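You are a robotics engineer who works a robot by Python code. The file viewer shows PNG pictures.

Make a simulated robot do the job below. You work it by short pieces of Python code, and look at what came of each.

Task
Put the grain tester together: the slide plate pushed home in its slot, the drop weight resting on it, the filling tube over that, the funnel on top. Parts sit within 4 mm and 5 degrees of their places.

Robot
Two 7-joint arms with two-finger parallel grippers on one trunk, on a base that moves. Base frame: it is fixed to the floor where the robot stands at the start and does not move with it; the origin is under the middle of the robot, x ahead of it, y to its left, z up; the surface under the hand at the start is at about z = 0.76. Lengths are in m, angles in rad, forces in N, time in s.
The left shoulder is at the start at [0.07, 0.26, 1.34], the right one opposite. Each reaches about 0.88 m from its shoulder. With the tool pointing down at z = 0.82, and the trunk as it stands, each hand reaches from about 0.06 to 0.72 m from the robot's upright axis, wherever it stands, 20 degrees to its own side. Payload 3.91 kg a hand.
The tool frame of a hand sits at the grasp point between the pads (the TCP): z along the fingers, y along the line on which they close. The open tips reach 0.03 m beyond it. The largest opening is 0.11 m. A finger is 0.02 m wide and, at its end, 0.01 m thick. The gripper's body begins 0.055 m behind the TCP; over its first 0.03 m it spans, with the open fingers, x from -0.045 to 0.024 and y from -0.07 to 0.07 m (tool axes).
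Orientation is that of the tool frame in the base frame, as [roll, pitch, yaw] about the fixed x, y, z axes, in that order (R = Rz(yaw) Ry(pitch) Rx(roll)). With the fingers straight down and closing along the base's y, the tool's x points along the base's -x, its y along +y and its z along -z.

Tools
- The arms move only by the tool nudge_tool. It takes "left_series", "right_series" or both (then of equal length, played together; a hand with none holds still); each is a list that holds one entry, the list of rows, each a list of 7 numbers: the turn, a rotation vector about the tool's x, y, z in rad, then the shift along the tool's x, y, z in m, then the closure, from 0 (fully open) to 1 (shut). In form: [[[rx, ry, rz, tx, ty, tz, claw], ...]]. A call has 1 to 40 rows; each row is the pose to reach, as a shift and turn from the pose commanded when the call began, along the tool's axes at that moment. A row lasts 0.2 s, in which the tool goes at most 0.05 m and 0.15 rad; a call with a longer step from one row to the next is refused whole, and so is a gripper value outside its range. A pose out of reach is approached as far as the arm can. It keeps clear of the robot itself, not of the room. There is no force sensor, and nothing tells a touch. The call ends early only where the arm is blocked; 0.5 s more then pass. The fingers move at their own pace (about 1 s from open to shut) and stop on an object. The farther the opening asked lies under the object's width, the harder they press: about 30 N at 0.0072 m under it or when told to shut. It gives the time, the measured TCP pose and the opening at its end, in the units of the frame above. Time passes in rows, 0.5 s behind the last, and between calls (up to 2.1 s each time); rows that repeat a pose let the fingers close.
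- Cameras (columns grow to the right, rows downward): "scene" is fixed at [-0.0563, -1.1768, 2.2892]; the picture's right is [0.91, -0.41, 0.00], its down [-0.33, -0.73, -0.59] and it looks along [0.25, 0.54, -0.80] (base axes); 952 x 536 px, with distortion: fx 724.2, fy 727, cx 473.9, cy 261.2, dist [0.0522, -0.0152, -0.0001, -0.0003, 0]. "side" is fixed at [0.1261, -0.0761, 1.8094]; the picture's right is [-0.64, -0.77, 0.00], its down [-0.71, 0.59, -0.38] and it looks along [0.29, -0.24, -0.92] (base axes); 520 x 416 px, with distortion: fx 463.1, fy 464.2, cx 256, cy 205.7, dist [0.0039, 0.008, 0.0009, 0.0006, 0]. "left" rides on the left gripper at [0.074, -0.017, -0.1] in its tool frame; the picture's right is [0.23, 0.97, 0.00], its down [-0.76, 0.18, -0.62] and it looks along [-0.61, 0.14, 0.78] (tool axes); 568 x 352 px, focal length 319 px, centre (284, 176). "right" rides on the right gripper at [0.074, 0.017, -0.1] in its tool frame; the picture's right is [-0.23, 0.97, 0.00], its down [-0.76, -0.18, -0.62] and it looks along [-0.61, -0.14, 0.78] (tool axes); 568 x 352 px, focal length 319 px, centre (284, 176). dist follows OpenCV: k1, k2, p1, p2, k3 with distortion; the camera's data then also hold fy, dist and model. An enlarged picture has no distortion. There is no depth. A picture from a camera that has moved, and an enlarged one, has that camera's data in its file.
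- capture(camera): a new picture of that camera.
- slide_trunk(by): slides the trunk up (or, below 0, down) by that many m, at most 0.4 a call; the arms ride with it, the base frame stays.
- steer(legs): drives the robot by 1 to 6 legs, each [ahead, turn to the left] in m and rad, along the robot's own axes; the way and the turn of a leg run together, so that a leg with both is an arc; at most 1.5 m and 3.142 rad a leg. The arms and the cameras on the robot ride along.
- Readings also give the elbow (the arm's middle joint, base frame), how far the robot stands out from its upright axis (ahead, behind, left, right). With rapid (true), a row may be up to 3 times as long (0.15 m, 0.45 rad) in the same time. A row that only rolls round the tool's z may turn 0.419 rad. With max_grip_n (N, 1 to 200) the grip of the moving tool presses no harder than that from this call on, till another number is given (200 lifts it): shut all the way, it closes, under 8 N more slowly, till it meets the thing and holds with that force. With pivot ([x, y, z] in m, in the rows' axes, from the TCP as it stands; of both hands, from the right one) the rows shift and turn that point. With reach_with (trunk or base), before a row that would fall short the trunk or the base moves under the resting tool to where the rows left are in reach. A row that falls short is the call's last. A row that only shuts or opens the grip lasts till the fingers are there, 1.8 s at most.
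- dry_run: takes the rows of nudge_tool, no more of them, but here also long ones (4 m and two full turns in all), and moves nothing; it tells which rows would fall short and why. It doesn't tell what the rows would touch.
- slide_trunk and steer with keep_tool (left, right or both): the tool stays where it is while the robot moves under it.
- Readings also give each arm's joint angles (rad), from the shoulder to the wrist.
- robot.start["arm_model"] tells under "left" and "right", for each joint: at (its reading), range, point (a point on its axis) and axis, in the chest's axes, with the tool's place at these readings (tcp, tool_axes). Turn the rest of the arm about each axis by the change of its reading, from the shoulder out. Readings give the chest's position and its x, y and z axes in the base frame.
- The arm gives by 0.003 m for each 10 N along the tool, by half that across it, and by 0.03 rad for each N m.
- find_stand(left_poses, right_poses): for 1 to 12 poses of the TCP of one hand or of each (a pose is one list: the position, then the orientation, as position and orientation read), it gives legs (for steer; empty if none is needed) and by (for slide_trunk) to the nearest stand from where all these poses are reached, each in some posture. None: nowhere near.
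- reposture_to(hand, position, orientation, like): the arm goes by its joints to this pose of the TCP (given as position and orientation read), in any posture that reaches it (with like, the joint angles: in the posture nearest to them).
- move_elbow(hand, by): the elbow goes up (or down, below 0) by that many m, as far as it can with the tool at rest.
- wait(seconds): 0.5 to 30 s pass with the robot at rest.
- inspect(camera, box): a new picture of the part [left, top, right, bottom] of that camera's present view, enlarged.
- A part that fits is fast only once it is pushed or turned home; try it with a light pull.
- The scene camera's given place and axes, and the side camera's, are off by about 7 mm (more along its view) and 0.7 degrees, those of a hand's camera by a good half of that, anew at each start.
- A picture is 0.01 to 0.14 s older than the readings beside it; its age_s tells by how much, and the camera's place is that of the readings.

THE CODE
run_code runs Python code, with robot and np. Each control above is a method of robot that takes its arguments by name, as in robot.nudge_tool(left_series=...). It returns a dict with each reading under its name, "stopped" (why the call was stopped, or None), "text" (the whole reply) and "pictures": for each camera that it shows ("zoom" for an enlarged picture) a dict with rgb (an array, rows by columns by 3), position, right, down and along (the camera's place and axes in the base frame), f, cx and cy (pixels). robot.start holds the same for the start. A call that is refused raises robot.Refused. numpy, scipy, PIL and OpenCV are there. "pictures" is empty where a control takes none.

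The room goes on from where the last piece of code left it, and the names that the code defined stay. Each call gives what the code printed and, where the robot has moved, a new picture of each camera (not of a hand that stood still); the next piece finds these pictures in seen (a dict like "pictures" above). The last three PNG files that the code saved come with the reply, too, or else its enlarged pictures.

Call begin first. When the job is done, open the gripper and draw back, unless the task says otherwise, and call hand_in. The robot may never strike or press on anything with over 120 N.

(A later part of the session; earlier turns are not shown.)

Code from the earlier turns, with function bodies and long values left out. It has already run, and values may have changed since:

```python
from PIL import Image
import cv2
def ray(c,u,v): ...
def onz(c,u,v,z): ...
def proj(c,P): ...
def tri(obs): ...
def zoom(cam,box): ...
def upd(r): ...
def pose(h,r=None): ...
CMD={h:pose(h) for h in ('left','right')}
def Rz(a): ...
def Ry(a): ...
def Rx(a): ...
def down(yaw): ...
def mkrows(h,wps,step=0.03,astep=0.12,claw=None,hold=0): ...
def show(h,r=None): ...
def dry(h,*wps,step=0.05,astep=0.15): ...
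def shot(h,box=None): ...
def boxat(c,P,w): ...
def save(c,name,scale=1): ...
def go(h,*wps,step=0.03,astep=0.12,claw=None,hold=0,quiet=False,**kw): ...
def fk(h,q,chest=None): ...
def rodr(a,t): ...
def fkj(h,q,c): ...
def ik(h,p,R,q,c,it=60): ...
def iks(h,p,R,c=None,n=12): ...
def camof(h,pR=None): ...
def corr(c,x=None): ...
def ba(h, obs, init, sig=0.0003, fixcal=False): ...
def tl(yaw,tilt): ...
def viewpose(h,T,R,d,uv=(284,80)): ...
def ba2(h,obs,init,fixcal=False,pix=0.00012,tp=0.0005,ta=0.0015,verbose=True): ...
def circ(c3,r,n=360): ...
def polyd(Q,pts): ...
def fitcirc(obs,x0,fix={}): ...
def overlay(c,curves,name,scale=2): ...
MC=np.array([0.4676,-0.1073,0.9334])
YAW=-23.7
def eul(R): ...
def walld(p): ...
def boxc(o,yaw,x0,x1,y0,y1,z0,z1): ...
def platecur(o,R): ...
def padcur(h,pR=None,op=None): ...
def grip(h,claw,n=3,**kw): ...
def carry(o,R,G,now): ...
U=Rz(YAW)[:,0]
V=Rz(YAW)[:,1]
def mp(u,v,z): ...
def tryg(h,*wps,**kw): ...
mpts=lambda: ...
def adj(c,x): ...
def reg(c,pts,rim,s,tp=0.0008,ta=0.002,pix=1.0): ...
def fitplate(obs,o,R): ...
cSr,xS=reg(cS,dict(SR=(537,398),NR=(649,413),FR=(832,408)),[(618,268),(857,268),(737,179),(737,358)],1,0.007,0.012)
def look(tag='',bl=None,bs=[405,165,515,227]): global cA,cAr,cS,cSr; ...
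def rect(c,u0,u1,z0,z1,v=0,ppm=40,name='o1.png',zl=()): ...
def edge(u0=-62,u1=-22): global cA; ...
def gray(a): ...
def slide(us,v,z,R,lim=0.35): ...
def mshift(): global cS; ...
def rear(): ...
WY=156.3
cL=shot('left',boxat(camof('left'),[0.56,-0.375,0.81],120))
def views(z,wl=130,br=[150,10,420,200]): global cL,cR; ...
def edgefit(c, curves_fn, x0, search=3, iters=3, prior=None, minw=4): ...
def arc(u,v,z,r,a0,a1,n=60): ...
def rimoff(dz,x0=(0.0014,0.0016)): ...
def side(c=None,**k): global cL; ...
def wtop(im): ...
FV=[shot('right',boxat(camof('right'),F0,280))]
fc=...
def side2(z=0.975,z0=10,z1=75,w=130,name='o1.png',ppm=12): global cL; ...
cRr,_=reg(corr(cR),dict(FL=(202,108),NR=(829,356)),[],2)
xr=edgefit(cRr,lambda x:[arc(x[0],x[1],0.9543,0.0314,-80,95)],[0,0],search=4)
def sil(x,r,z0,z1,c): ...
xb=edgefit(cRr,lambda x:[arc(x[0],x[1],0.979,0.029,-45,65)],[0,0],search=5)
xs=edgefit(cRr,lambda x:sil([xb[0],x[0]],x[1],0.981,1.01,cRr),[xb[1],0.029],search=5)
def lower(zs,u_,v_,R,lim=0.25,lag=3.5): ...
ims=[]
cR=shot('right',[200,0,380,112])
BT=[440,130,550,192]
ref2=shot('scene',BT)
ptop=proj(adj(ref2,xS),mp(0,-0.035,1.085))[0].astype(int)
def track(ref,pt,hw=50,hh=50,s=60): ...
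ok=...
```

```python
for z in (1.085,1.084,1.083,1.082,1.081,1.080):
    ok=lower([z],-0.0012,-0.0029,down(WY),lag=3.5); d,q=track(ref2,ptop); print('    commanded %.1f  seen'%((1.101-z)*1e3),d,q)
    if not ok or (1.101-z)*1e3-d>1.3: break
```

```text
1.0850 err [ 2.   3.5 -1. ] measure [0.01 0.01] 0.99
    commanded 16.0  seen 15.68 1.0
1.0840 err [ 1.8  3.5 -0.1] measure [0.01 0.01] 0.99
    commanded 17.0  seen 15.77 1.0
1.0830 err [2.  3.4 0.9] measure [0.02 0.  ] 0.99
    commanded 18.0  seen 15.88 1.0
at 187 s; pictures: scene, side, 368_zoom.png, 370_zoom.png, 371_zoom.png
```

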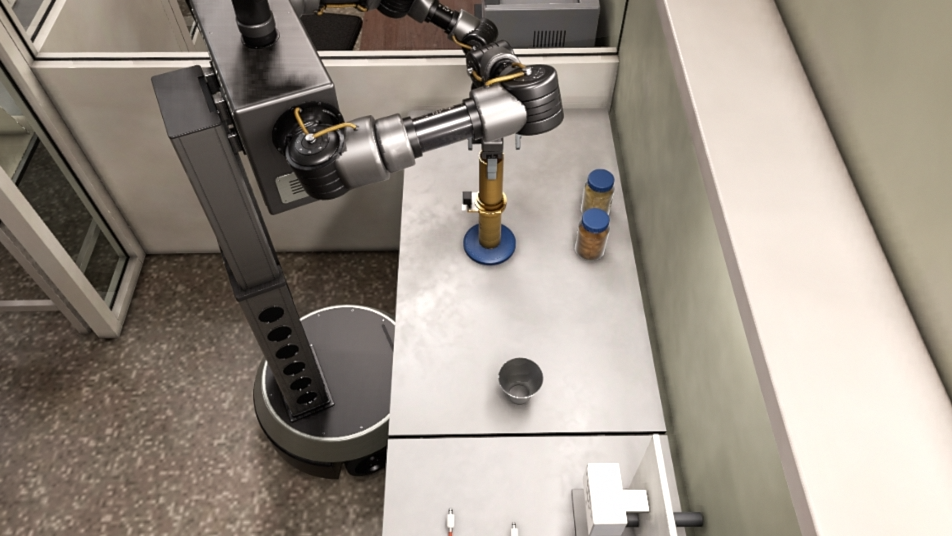

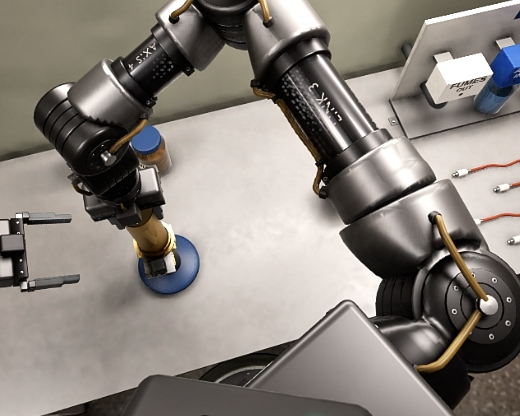

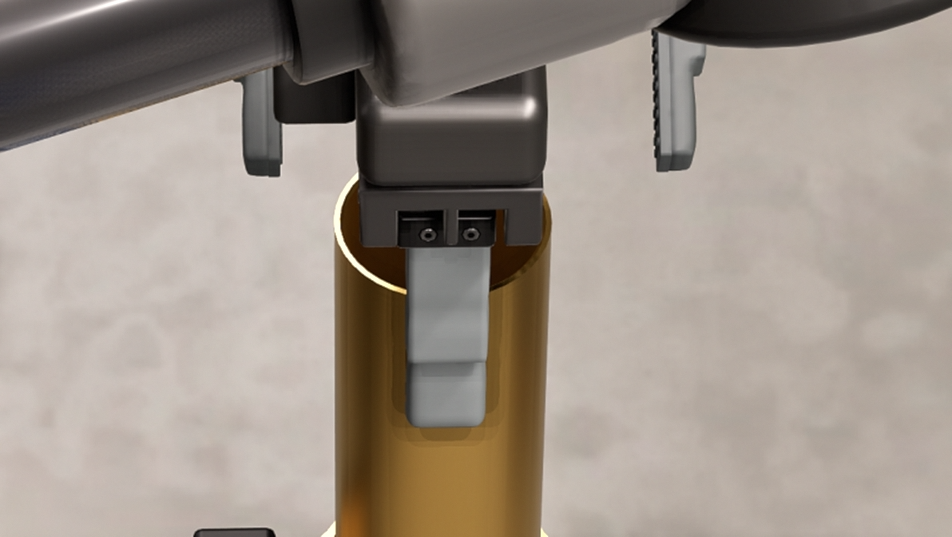

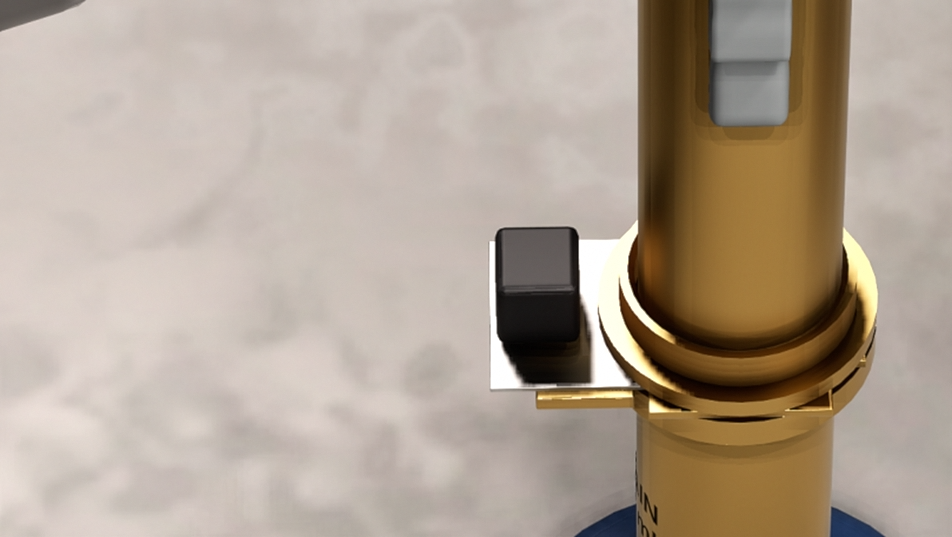

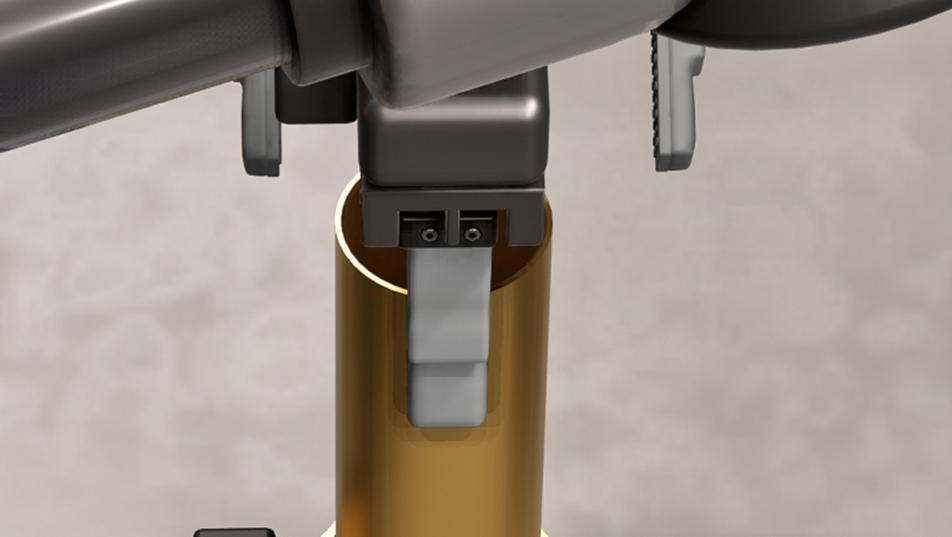

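```python
go('right',(mp(-0.0012,-0.0029,1.0845),down(WY)),step=0.001,hold=1)
grip('right',0.30,3)
go('right',(mp(-0.0012,-0.0029,1.16),down(WY)),step=0.012,hold=2); print(mshift(),rear())
cT=shot('right',[160,0,420,170]); save(cT,'o2.png',2)
p,R=CMD['left']
tryg('left',(p+np.array([0,0,0.115]),R),step=0.02,hold=2)
def side3(z=1.095,z0=125,z1=195,w=150,name='o1.png',ppm=10,uw=60):
    global cL
    cL=shot('left',boxat(camof('left'),mp(0,0,z),w)); return rect(corr(cL),-uw,uw,z0,z1,ppm=ppm,name=name)
side3()
```

```text
right t 187.9 pos [ 0.4682 -0.1072  1.0839] err mm [ 2.9  2.3 -0.6] rot err deg [-0.21 -0.1  -0.31] open 0.0566 q [ 1.75  0.24 -1.97  1.9  -1.18  0.05  0.48] stopped None
right t 189.1 pos [ 0.4673 -0.1073  1.0835] err mm [ 2.   2.2 -1. ] rot err deg [0.02 0.55 0.21] open 0.0767 q [ 1.74  0.24 -1.97  1.89 -1.18  0.06  0.46] stopped None
right t 191.2 pos [ 0.4676 -0.1062  1.1592] err mm [ 2.3  3.3 -0.8] rot err deg [0.02 0.55 0.21] open 0.0767 q [ 1.89  0.26 -1.9   1.94 -1.24  0.21  0.5 ] stopped None
(array([0.0114, 0.0024]), np.float32(0.99415755)) 490.2945599257946
left t 193.3 pos [0.5442 0.0389 1.1036] err mm [ 1.3 -2.9  0.6] rot err deg [ 0.13 -0.01 -0.03] open 0.1101 q [ 1.41  0.41 -1.73  1.29 -0.71  0.82  0.71] stopped None
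at 193 s; pictures: scene, right, left, side, o2.png, o1.png
```

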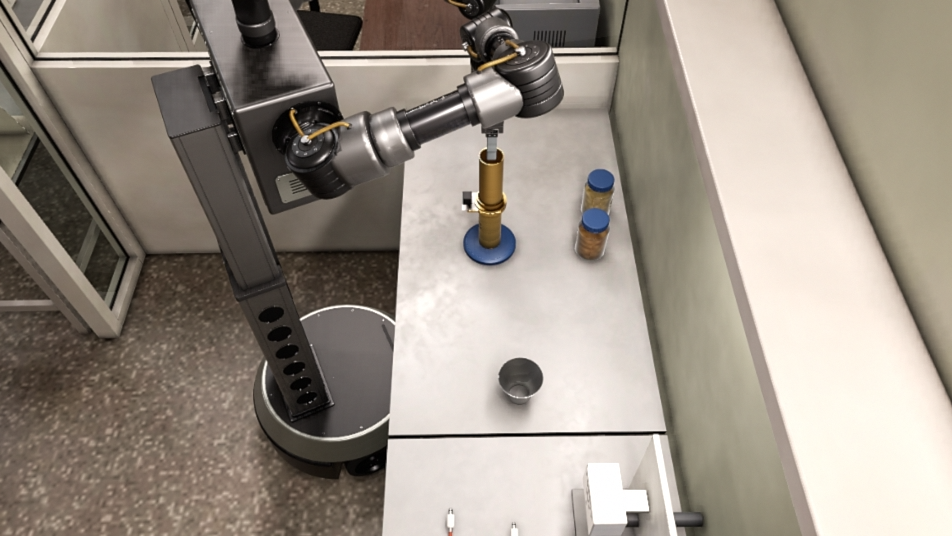

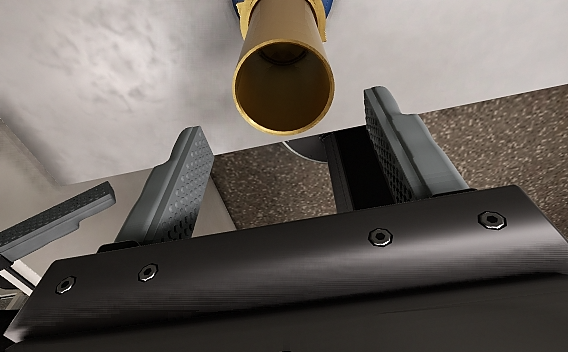

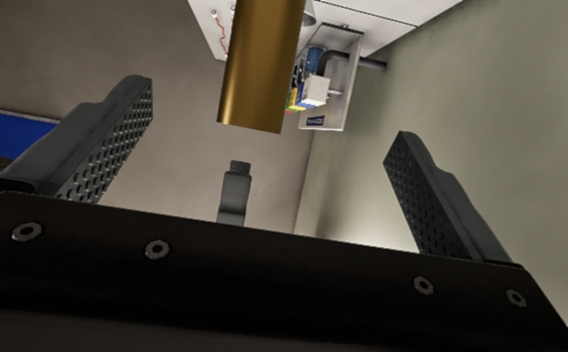

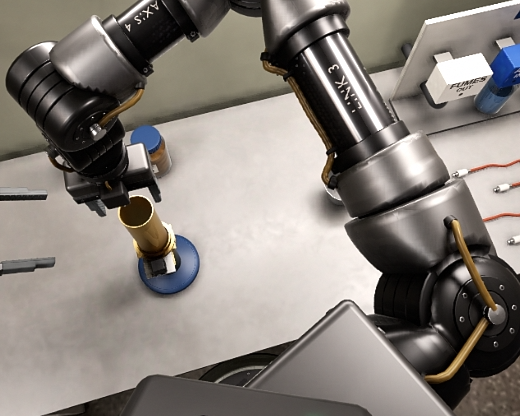

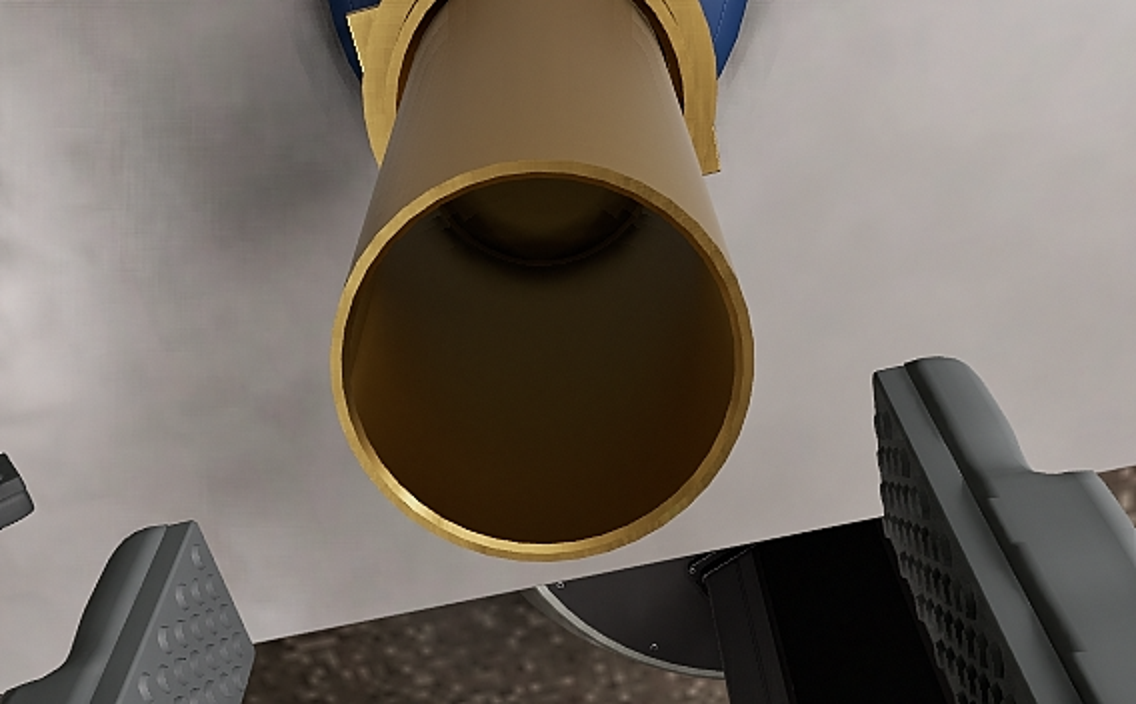

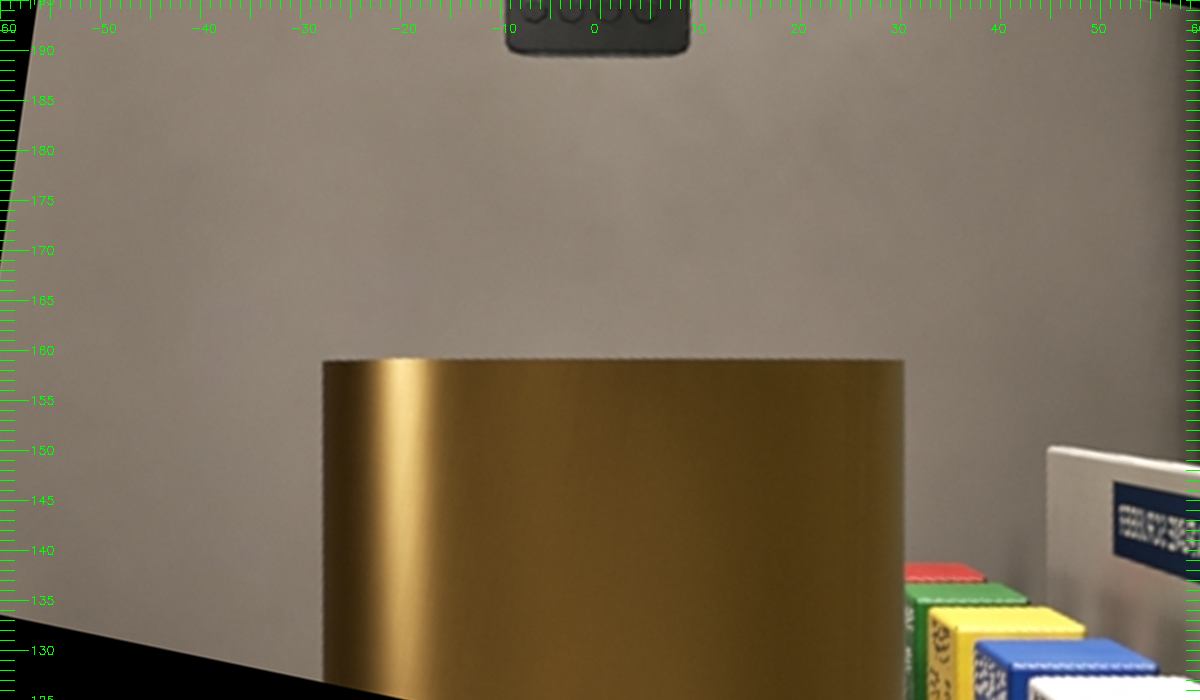

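```python
tryg('right',([0.41,-0.30,1.16],down(WY)),([0.37,-0.48,1.02],None),([0.35,-0.535,0.93],None),claw=0.0,hold=2)
c=corr(shot('right',[130,0,450,200])); FV.append(c); save(c,'f1.png',2)
tryg('right',([0.3415,-0.5325,0.89],None),step=0.01,hold=2)
c=corr(shot('right',[110,0,470,224])); FV.append(c)
overlay(c,[circ(fc[:3],fc[3])]+padcur('right'),'o1.png')
```

```text
right t 198.1 pos [ 0.3507 -0.5341  0.9315] err mm [0.7 0.9 1.5] rot err deg [-0.14  0.19 -0.31] open 0.1099 q [ 1.47  1.3  -2.19  1.8  -0.87 -0.18 -0.71] stopped None
right t 199.6 pos [ 0.3436 -0.5301  0.8899] err mm [ 2.1  2.4 -0.1] rot err deg [-0.14  0.19 -0.19] open 0.1099 q [ 1.31  1.25 -2.16  1.73 -0.76 -0.2  -0.73] stopped None
at 200 s; pictures: scene, right, side, f1.png, o1.png
```

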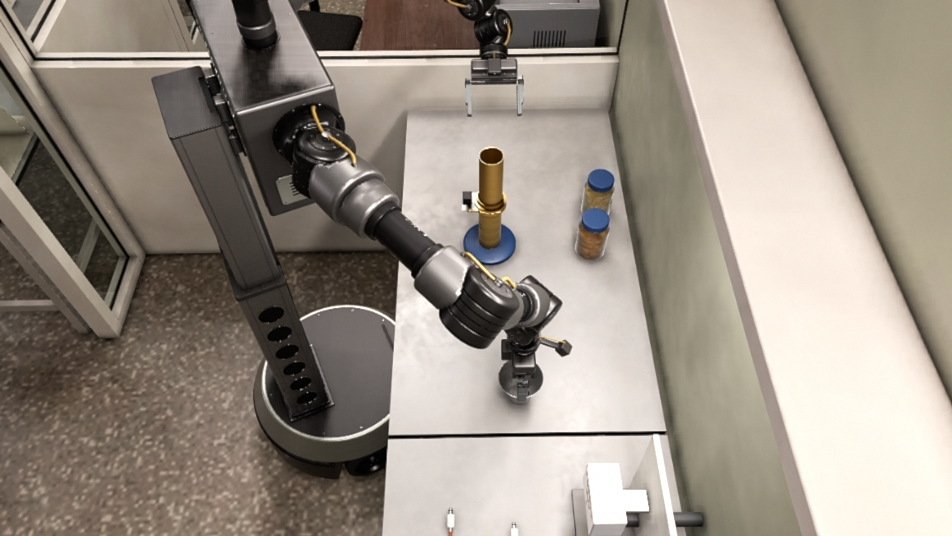

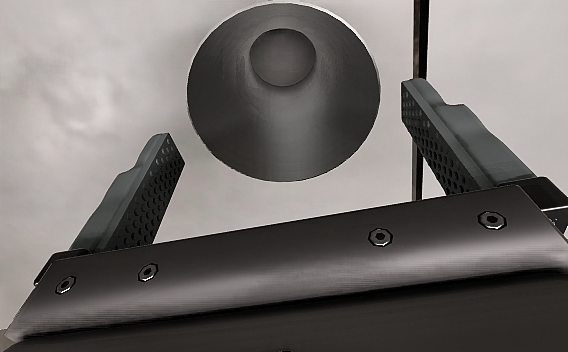

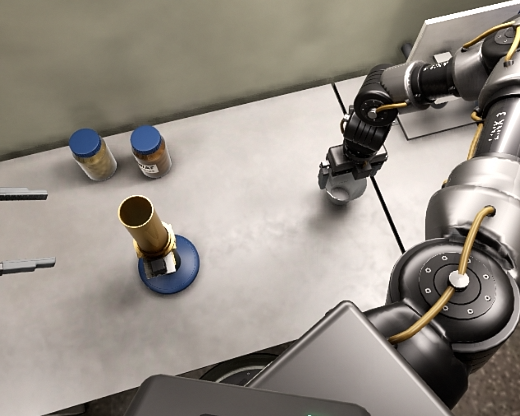

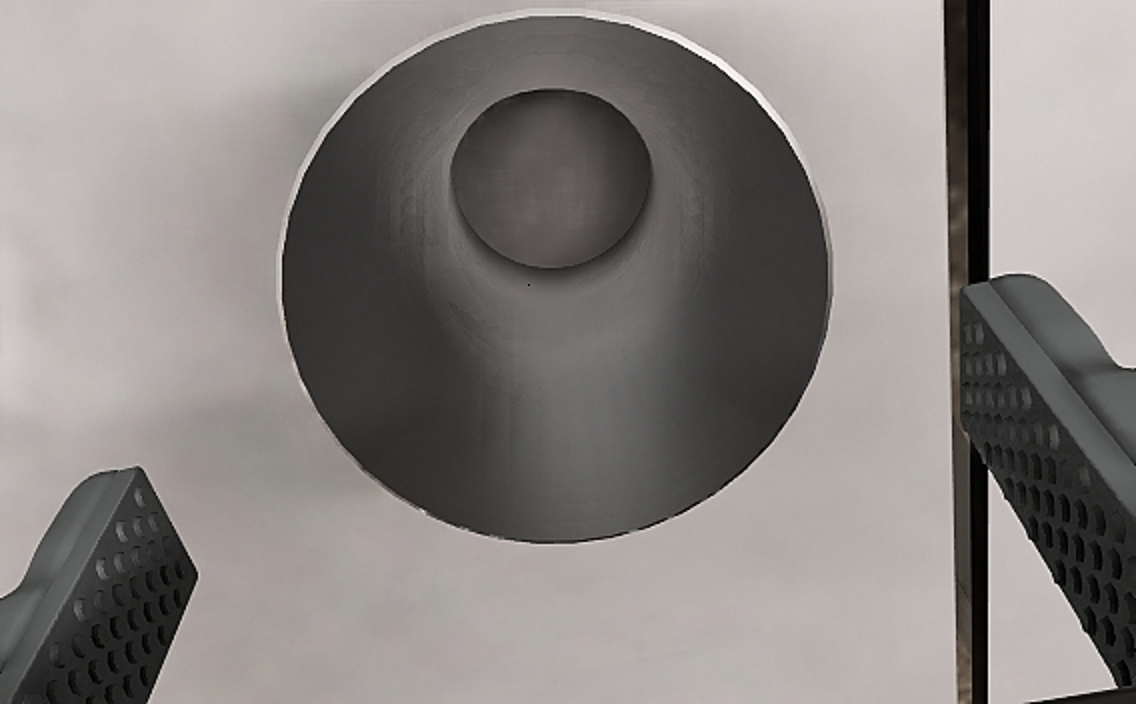

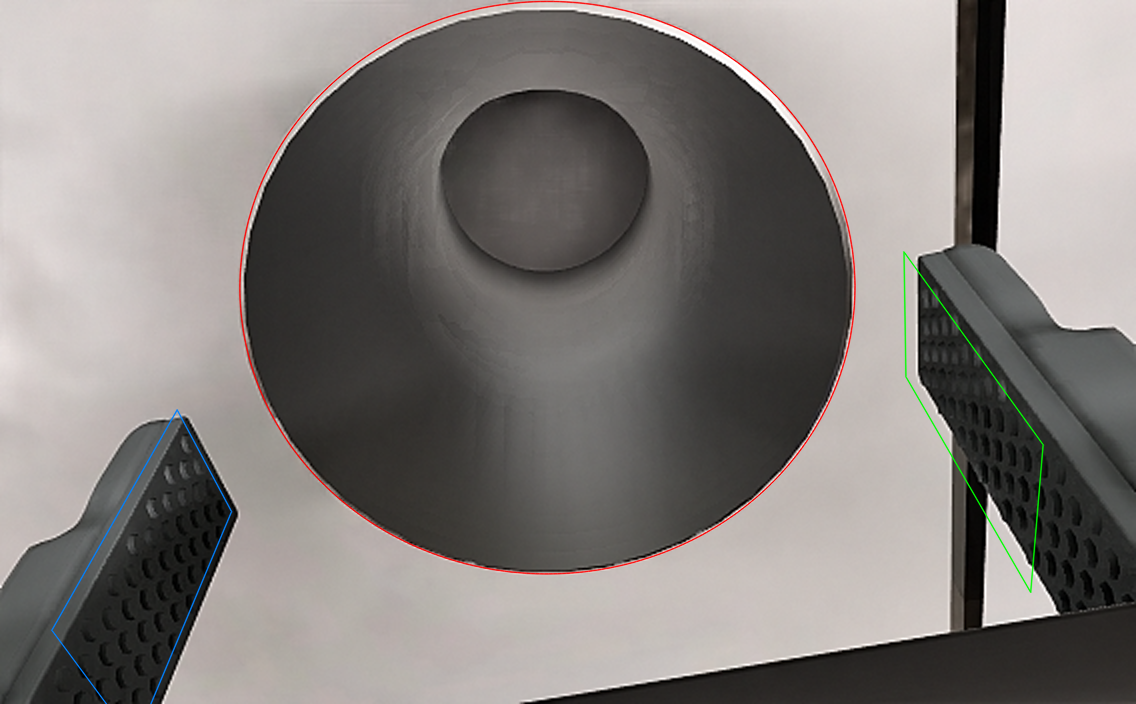

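```python
FG=np.array([0.3414,-0.5328,0.846])
tryg('right',(FG,None),step=0.006,hold=2)
BF=[110,20,470,243]
ca=shot('right',BF); save(ca,'o1.png',1.5)
grip('right',1.0,4,max_grip_n=18)
G3=pose('right')
cb_=shot('right',BF); save(cb_,'o2.png',1.5)
tryg('right',(FG+[0,0,0.025],None),step=0.006,hold=2)
cc_=shot('right',BF); save(cc_,'o3.png',1.5)
```

```text
right t 201.8 pos [ 0.3443 -0.5332  0.8472] err mm [ 2.9 -0.4  1.2] rot err deg [-0.14  0.19 -0.19] open 0.1099 q [ 1.2   1.17 -2.16  1.61 -0.64 -0.18 -0.76] stopped None
right t 203.3 pos [ 0.3446 -0.5336  0.847 ] err mm [ 3.2 -0.8  1. ] rot err deg [-0.14  0.19 -0.19] open 0.0986 q [ 1.2   1.17 -2.16  1.61 -0.64 -0.18 -0.76] stopped None
right t 204.8 pos [ 0.3439 -0.5314  0.8711] err mm [2.5 1.4 0.1] rot err deg [-0.14  0.19 -0.31] open 0.0986 q [ 1.25  1.22 -2.14  1.68 -0.71 -0.19 -0.75] stopped None
at 205 s; pictures: scene, right, side, o1.png, o2.png, o3.png
```

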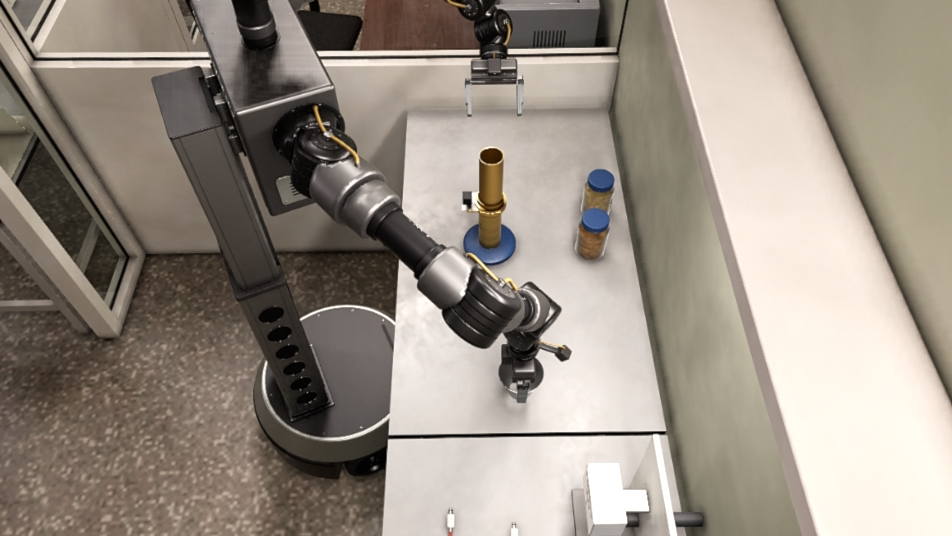

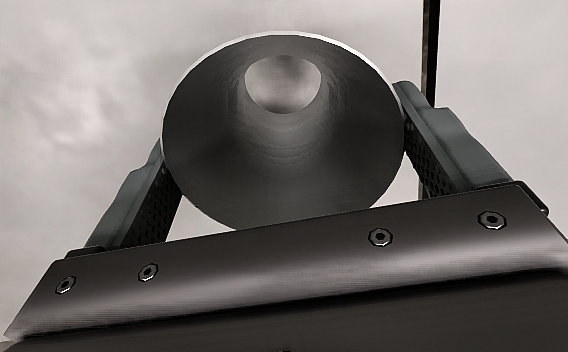

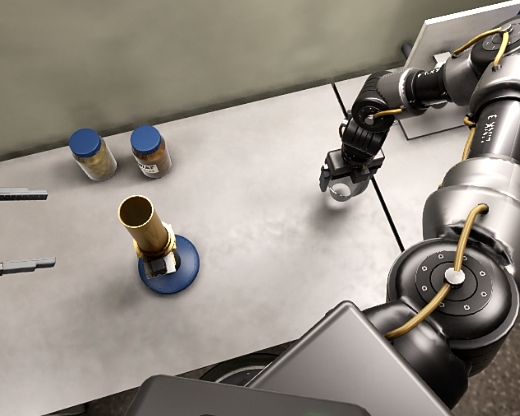

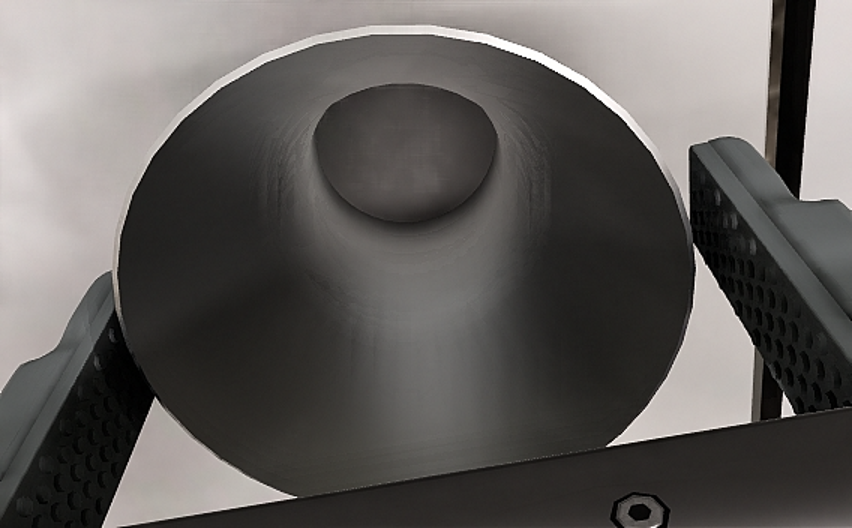

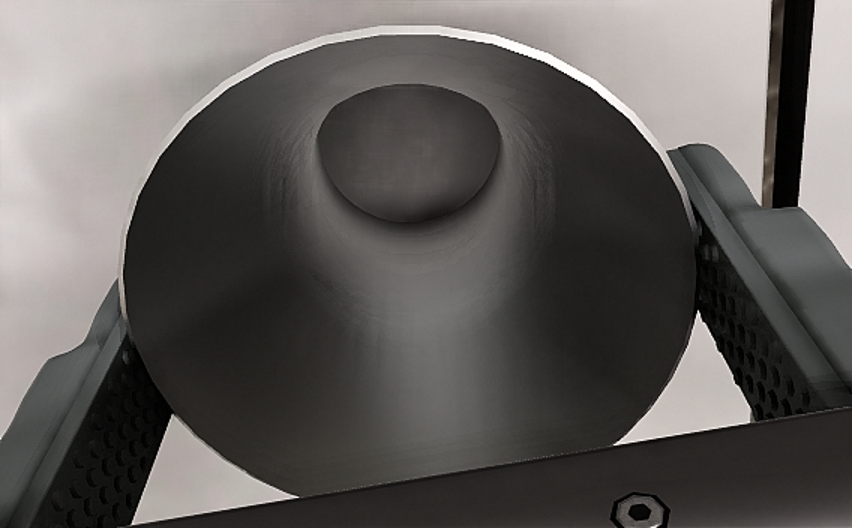

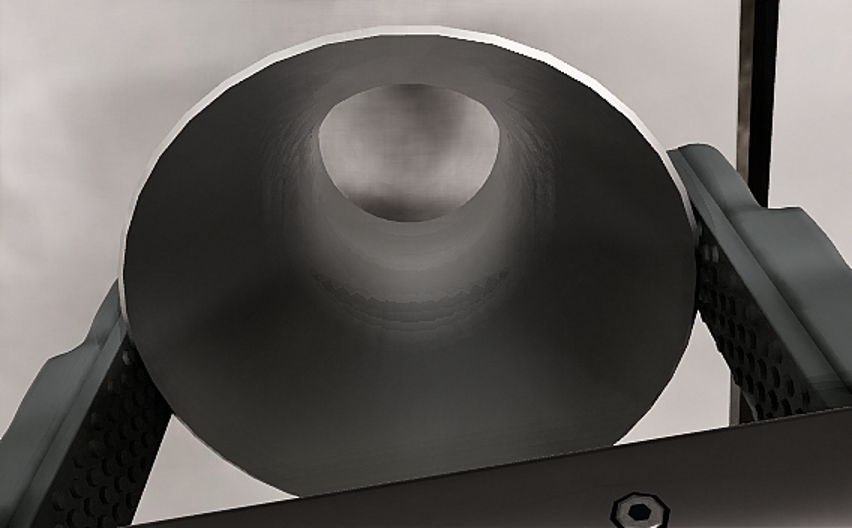

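```python
tryg('right',([0.35,-0.52,0.97],None),([0.41,-0.38,1.15],None),step=0.02)
tryg('right',([0.44,-0.27,1.215],None),(mp(-0.001,-0.0025,1.215),down(WY)),step=0.018)
go('right',(mp(-0.001,-0.0025,1.187),down(WY)),step=0.006,hold=2)
side3(z=1.12,z0=140,z1=240,w=210,ppm=8,uw=70)
cR=shot('right',[200,20,380,132]); save(cR,'o2.png',2)
BT2=[440,120,550,182]; cS2=shot('scene',BT2); save(cS2,'o3.png')
```

```text
right t 209.1 pos [ 0.4133 -0.3777  1.1509] err mm [3.3 2.3 0.9] rot err deg [-0.14  0.19 -0.31] open 0.0986 q [ 2.05  1.   -2.12  2.21 -1.31  0.12  0.  ] stopped None
right t 213.2 pos [ 0.4699 -0.1054  1.2153] err mm [4.2 3.8 0.3] rot err deg [-0.14  0.19 -0.19] open 0.0986 q [ 2.06  0.26 -1.93  1.94 -1.19  0.36  0.52] stopped None
right t 214.7 pos [ 0.4697 -0.1061  1.1851] err mm [ 4.   3.1 -1.9] rot err deg [-0.14  0.19 -0.19] open 0.0986 q [ 2.01  0.25 -1.97  1.95 -1.16  0.3   0.52] stopped None
at 215 s; pictures: scene, right, side, o1.png, o2.png, o3.png
```

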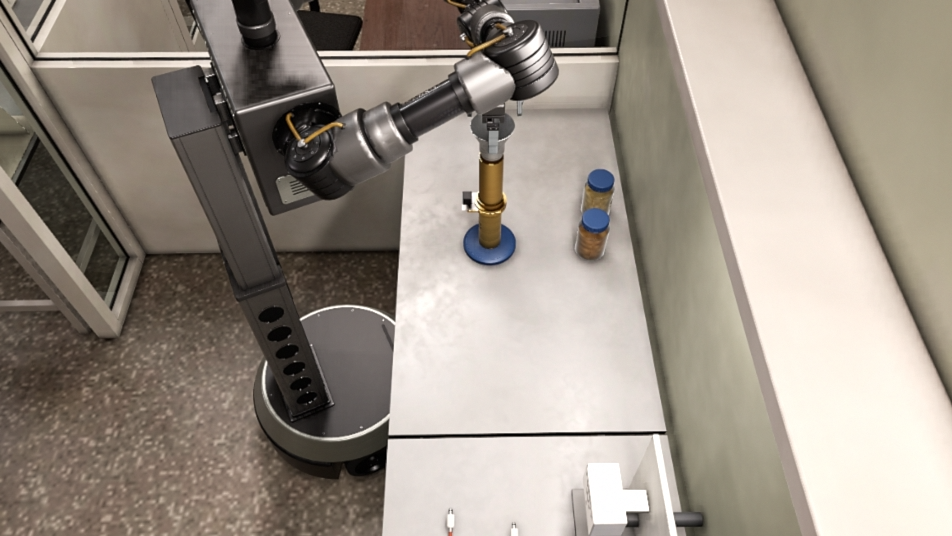

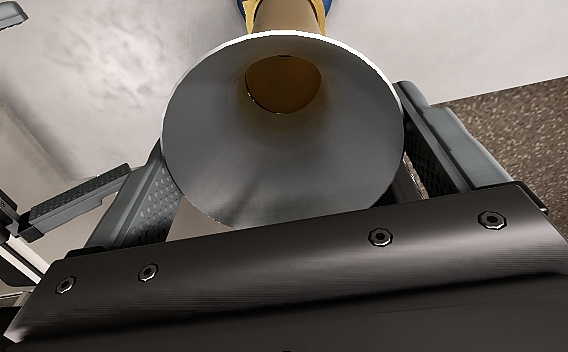

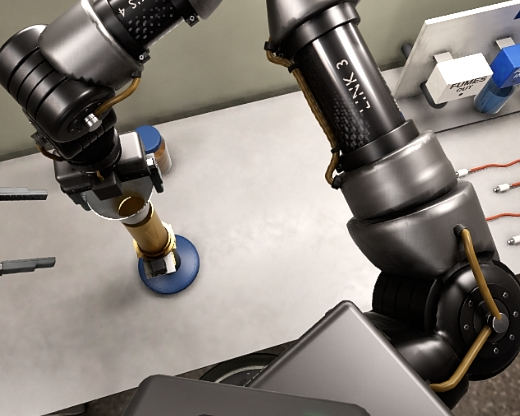

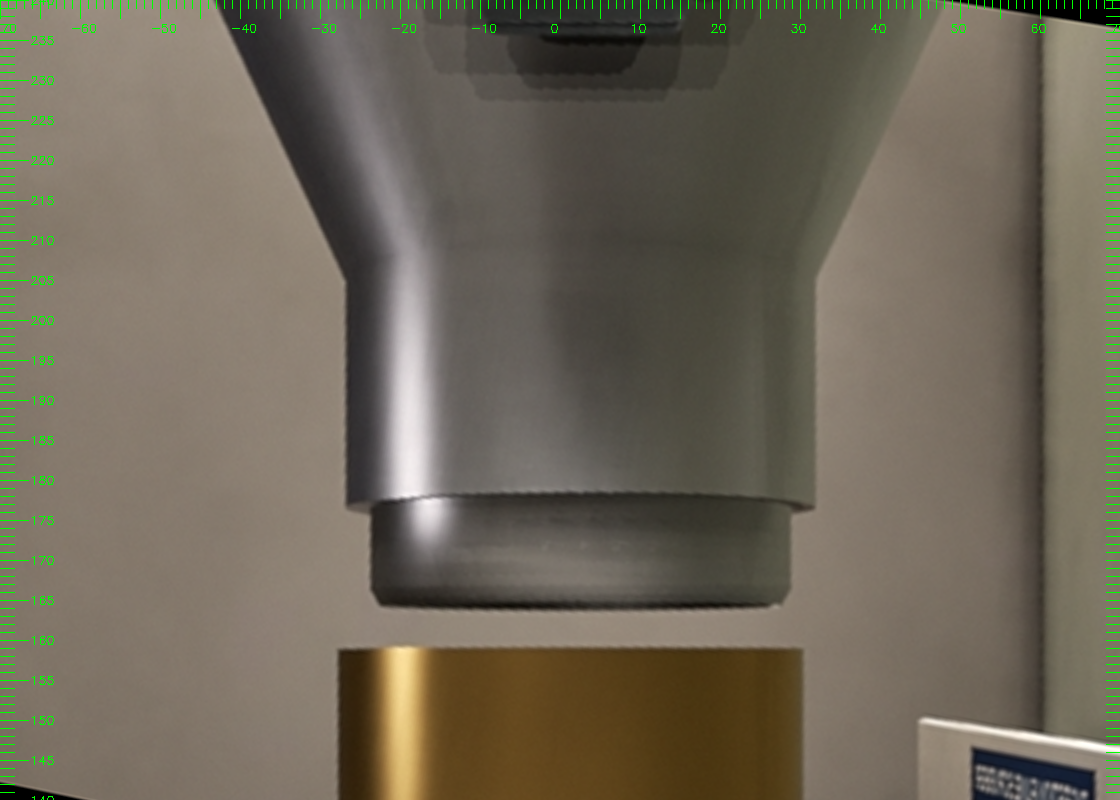

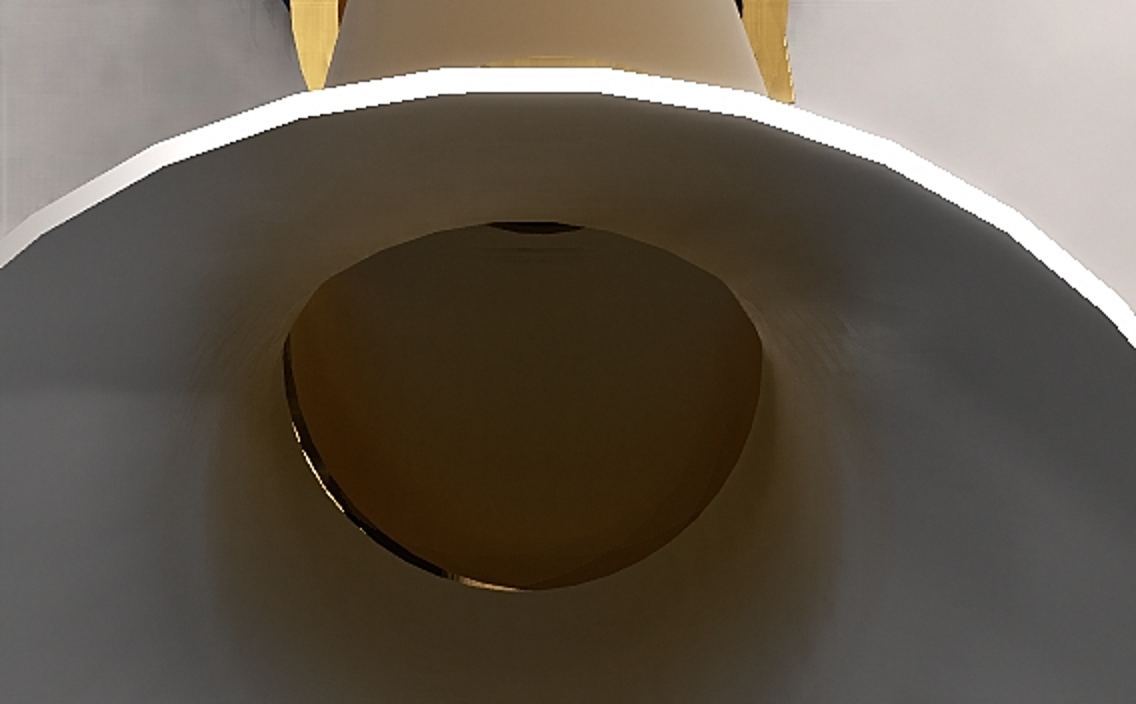

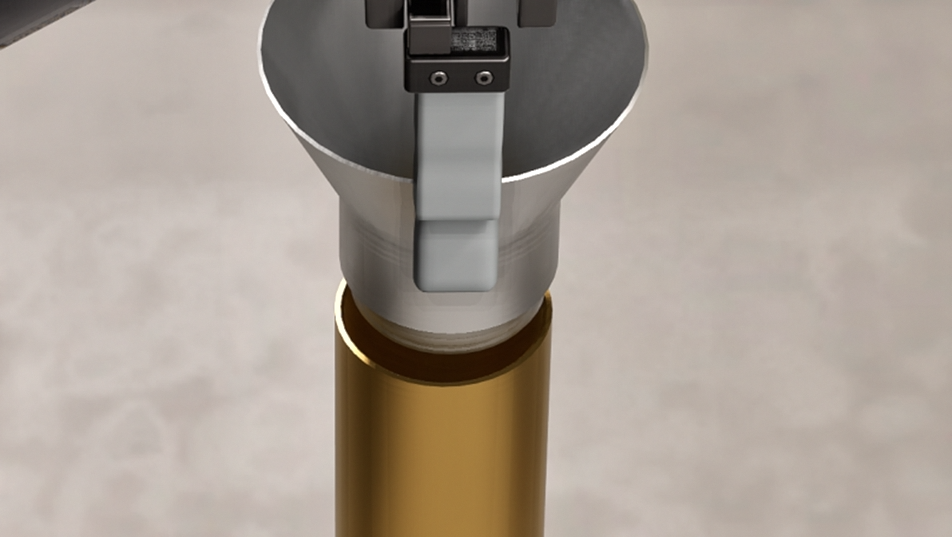

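```python
cS2r=adj(cS2,xS); ZT=1.0924
xt=edgefit(cS2r,lambda x:[arc(x[0],x[1],ZT,0.029,185,355)],[0.001,0.001],search=5)
xf=edgefit(cS2r,lambda x:[arc(x[0],x[1],ZT+0.0177,0.029,195,345)],[xt[0]+0.0013,xt[1]+0.002],search=4)
xg=edgefit(cS2r,lambda x:[arc(x[0],x[1],ZT+0.0055,0.0248,225,315)],[xt[0]+0.0013,xt[1]+0.002],search=4)
print('funnel - tube',(xf-xt)*1e3,(xg-xt)*1e3)
overlay(cS2r,[arc(*xt,ZT,0.029,0,360),arc(*xf,ZT+0.0177,0.029,0,360),arc(*xg,ZT+0.0055,0.0248,0,360)],'o1.png',1.5)
cRc=corr(cR)
a=fitcirc([(cRc,[(284,370),(330,495),(450,578),(530,591),(660,548),(740,450),(762,370)],2)],[MC[0],MC[1],ZT+0.0055,0.024],fix={2:ZT+0.0055})
b=fitcirc([(cRc,[(291,345),(301,420),(345,498),(445,570),(530,589)],2)],[MC[0],MC[1],ZT-0.002,0.0266],fix={2:ZT-0.002,3:0.0266})
print(Rz(-YAW)@(a[:3]-b[:3])*1e3)
```

```text
edgefit [1.91 0.92] n 60 / 60 med px 1.49
edgefit [2.   2.42] n 56 / 60 med px 0.26
edgefit [2.01 2.73] n 60 / 60 med px 0.22
funnel - tube [0.0914 1.5026] [0.1034 1.8113]
circle [ 0.4693 -0.106   1.0979  0.0237] dia mm 47.4 rms mm 0.09
circle [ 0.4668 -0.1074  1.0904  0.0266] dia mm 53.2 rms mm 0.15
[1.6727 2.2962 7.5   ]
at 215 s; pictures: o1.png
```

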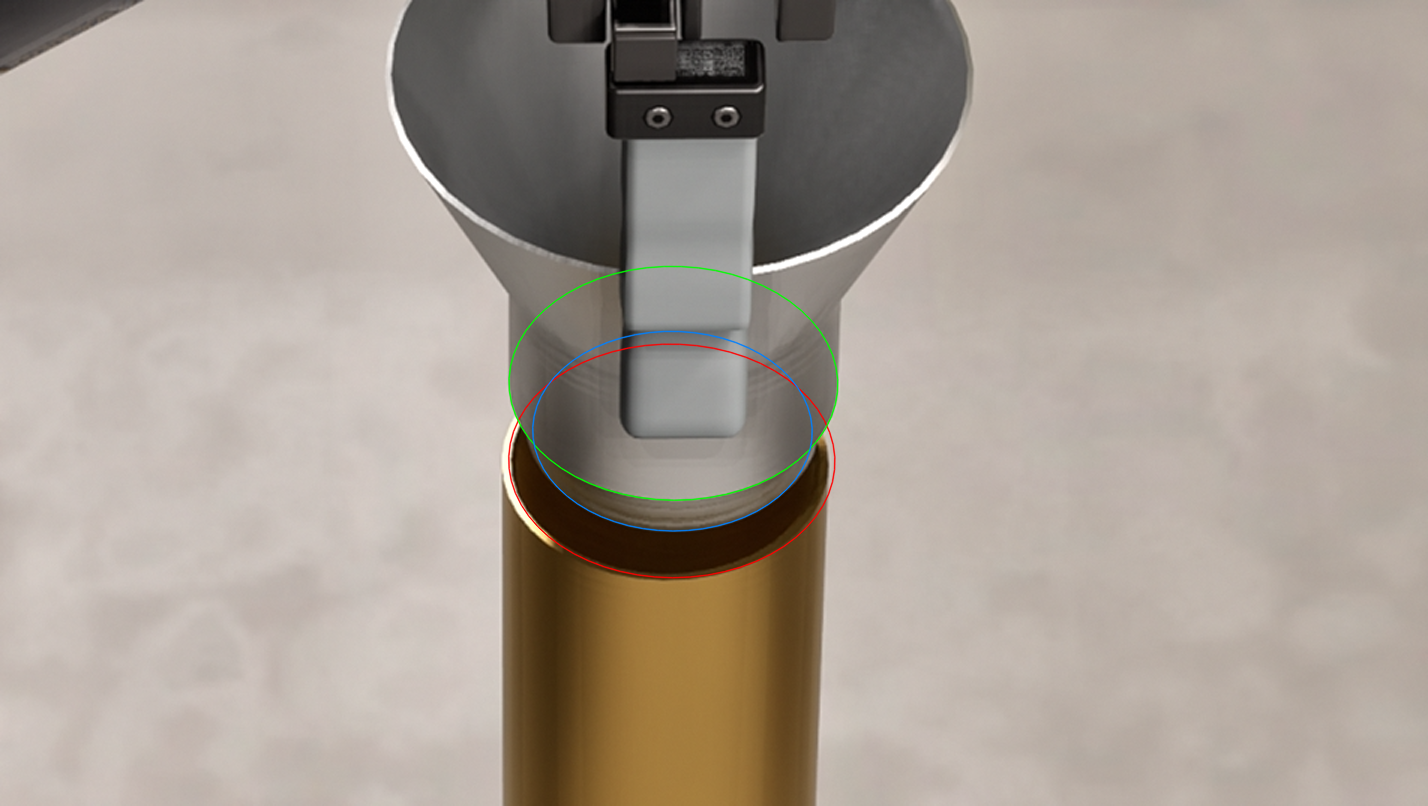

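```python
fu,fv=-0.0023,-0.0045
go('right',(mp(fu,fv,1.187),down(WY)),(mp(fu,fv,1.1835),down(WY)),step=0.002,hold=2)
side3(z=1.10,z0=148,z1=190,w=120,ppm=12,uw=45)
cR=shot('right',[200,20,380,132]); save(cR,'o2.png',2)
cS2=shot('scene',BT2); cS2r=adj(cS2,xS)
xt=edgefit(cS2r,lambda x:[arc(x[0],x[1],ZT,0.029,170,290)],[0.0007,0.0006],search=2)
xf=edgefit(cS2r,lambda x:[arc(x[0],x[1],ZT+0.0142,0.029,205,335)],[xt[0],xt[1]],search=4)
print('funnel - tube',(xf-xt)*1e3)
overlay(cS2r,[arc(*xt,ZT,0.029,0,360),arc(*xf,ZT+0.0142,0.029,0,360)],'o3.png',1.5)
```

```text
right t 216.0 pos [ 0.4668 -0.1088  1.183 ] err mm [ 3.1  1.7 -0.5] rot err deg [-0.14  0.19 -0.19] open 0.0986 q [ 2.    0.25 -1.97  1.96 -1.16  0.29  0.53] stopped None
edgefit [0.75 0.37] n 59 / 60 med px 0.25
edgefit [ 0.2  -0.67] n 52 / 60 med px 0.23
funnel - tube [-0.5562 -1.0482]
at 216 s; pictures: scene, right, side, o1.png, o2.png, o3.png
```

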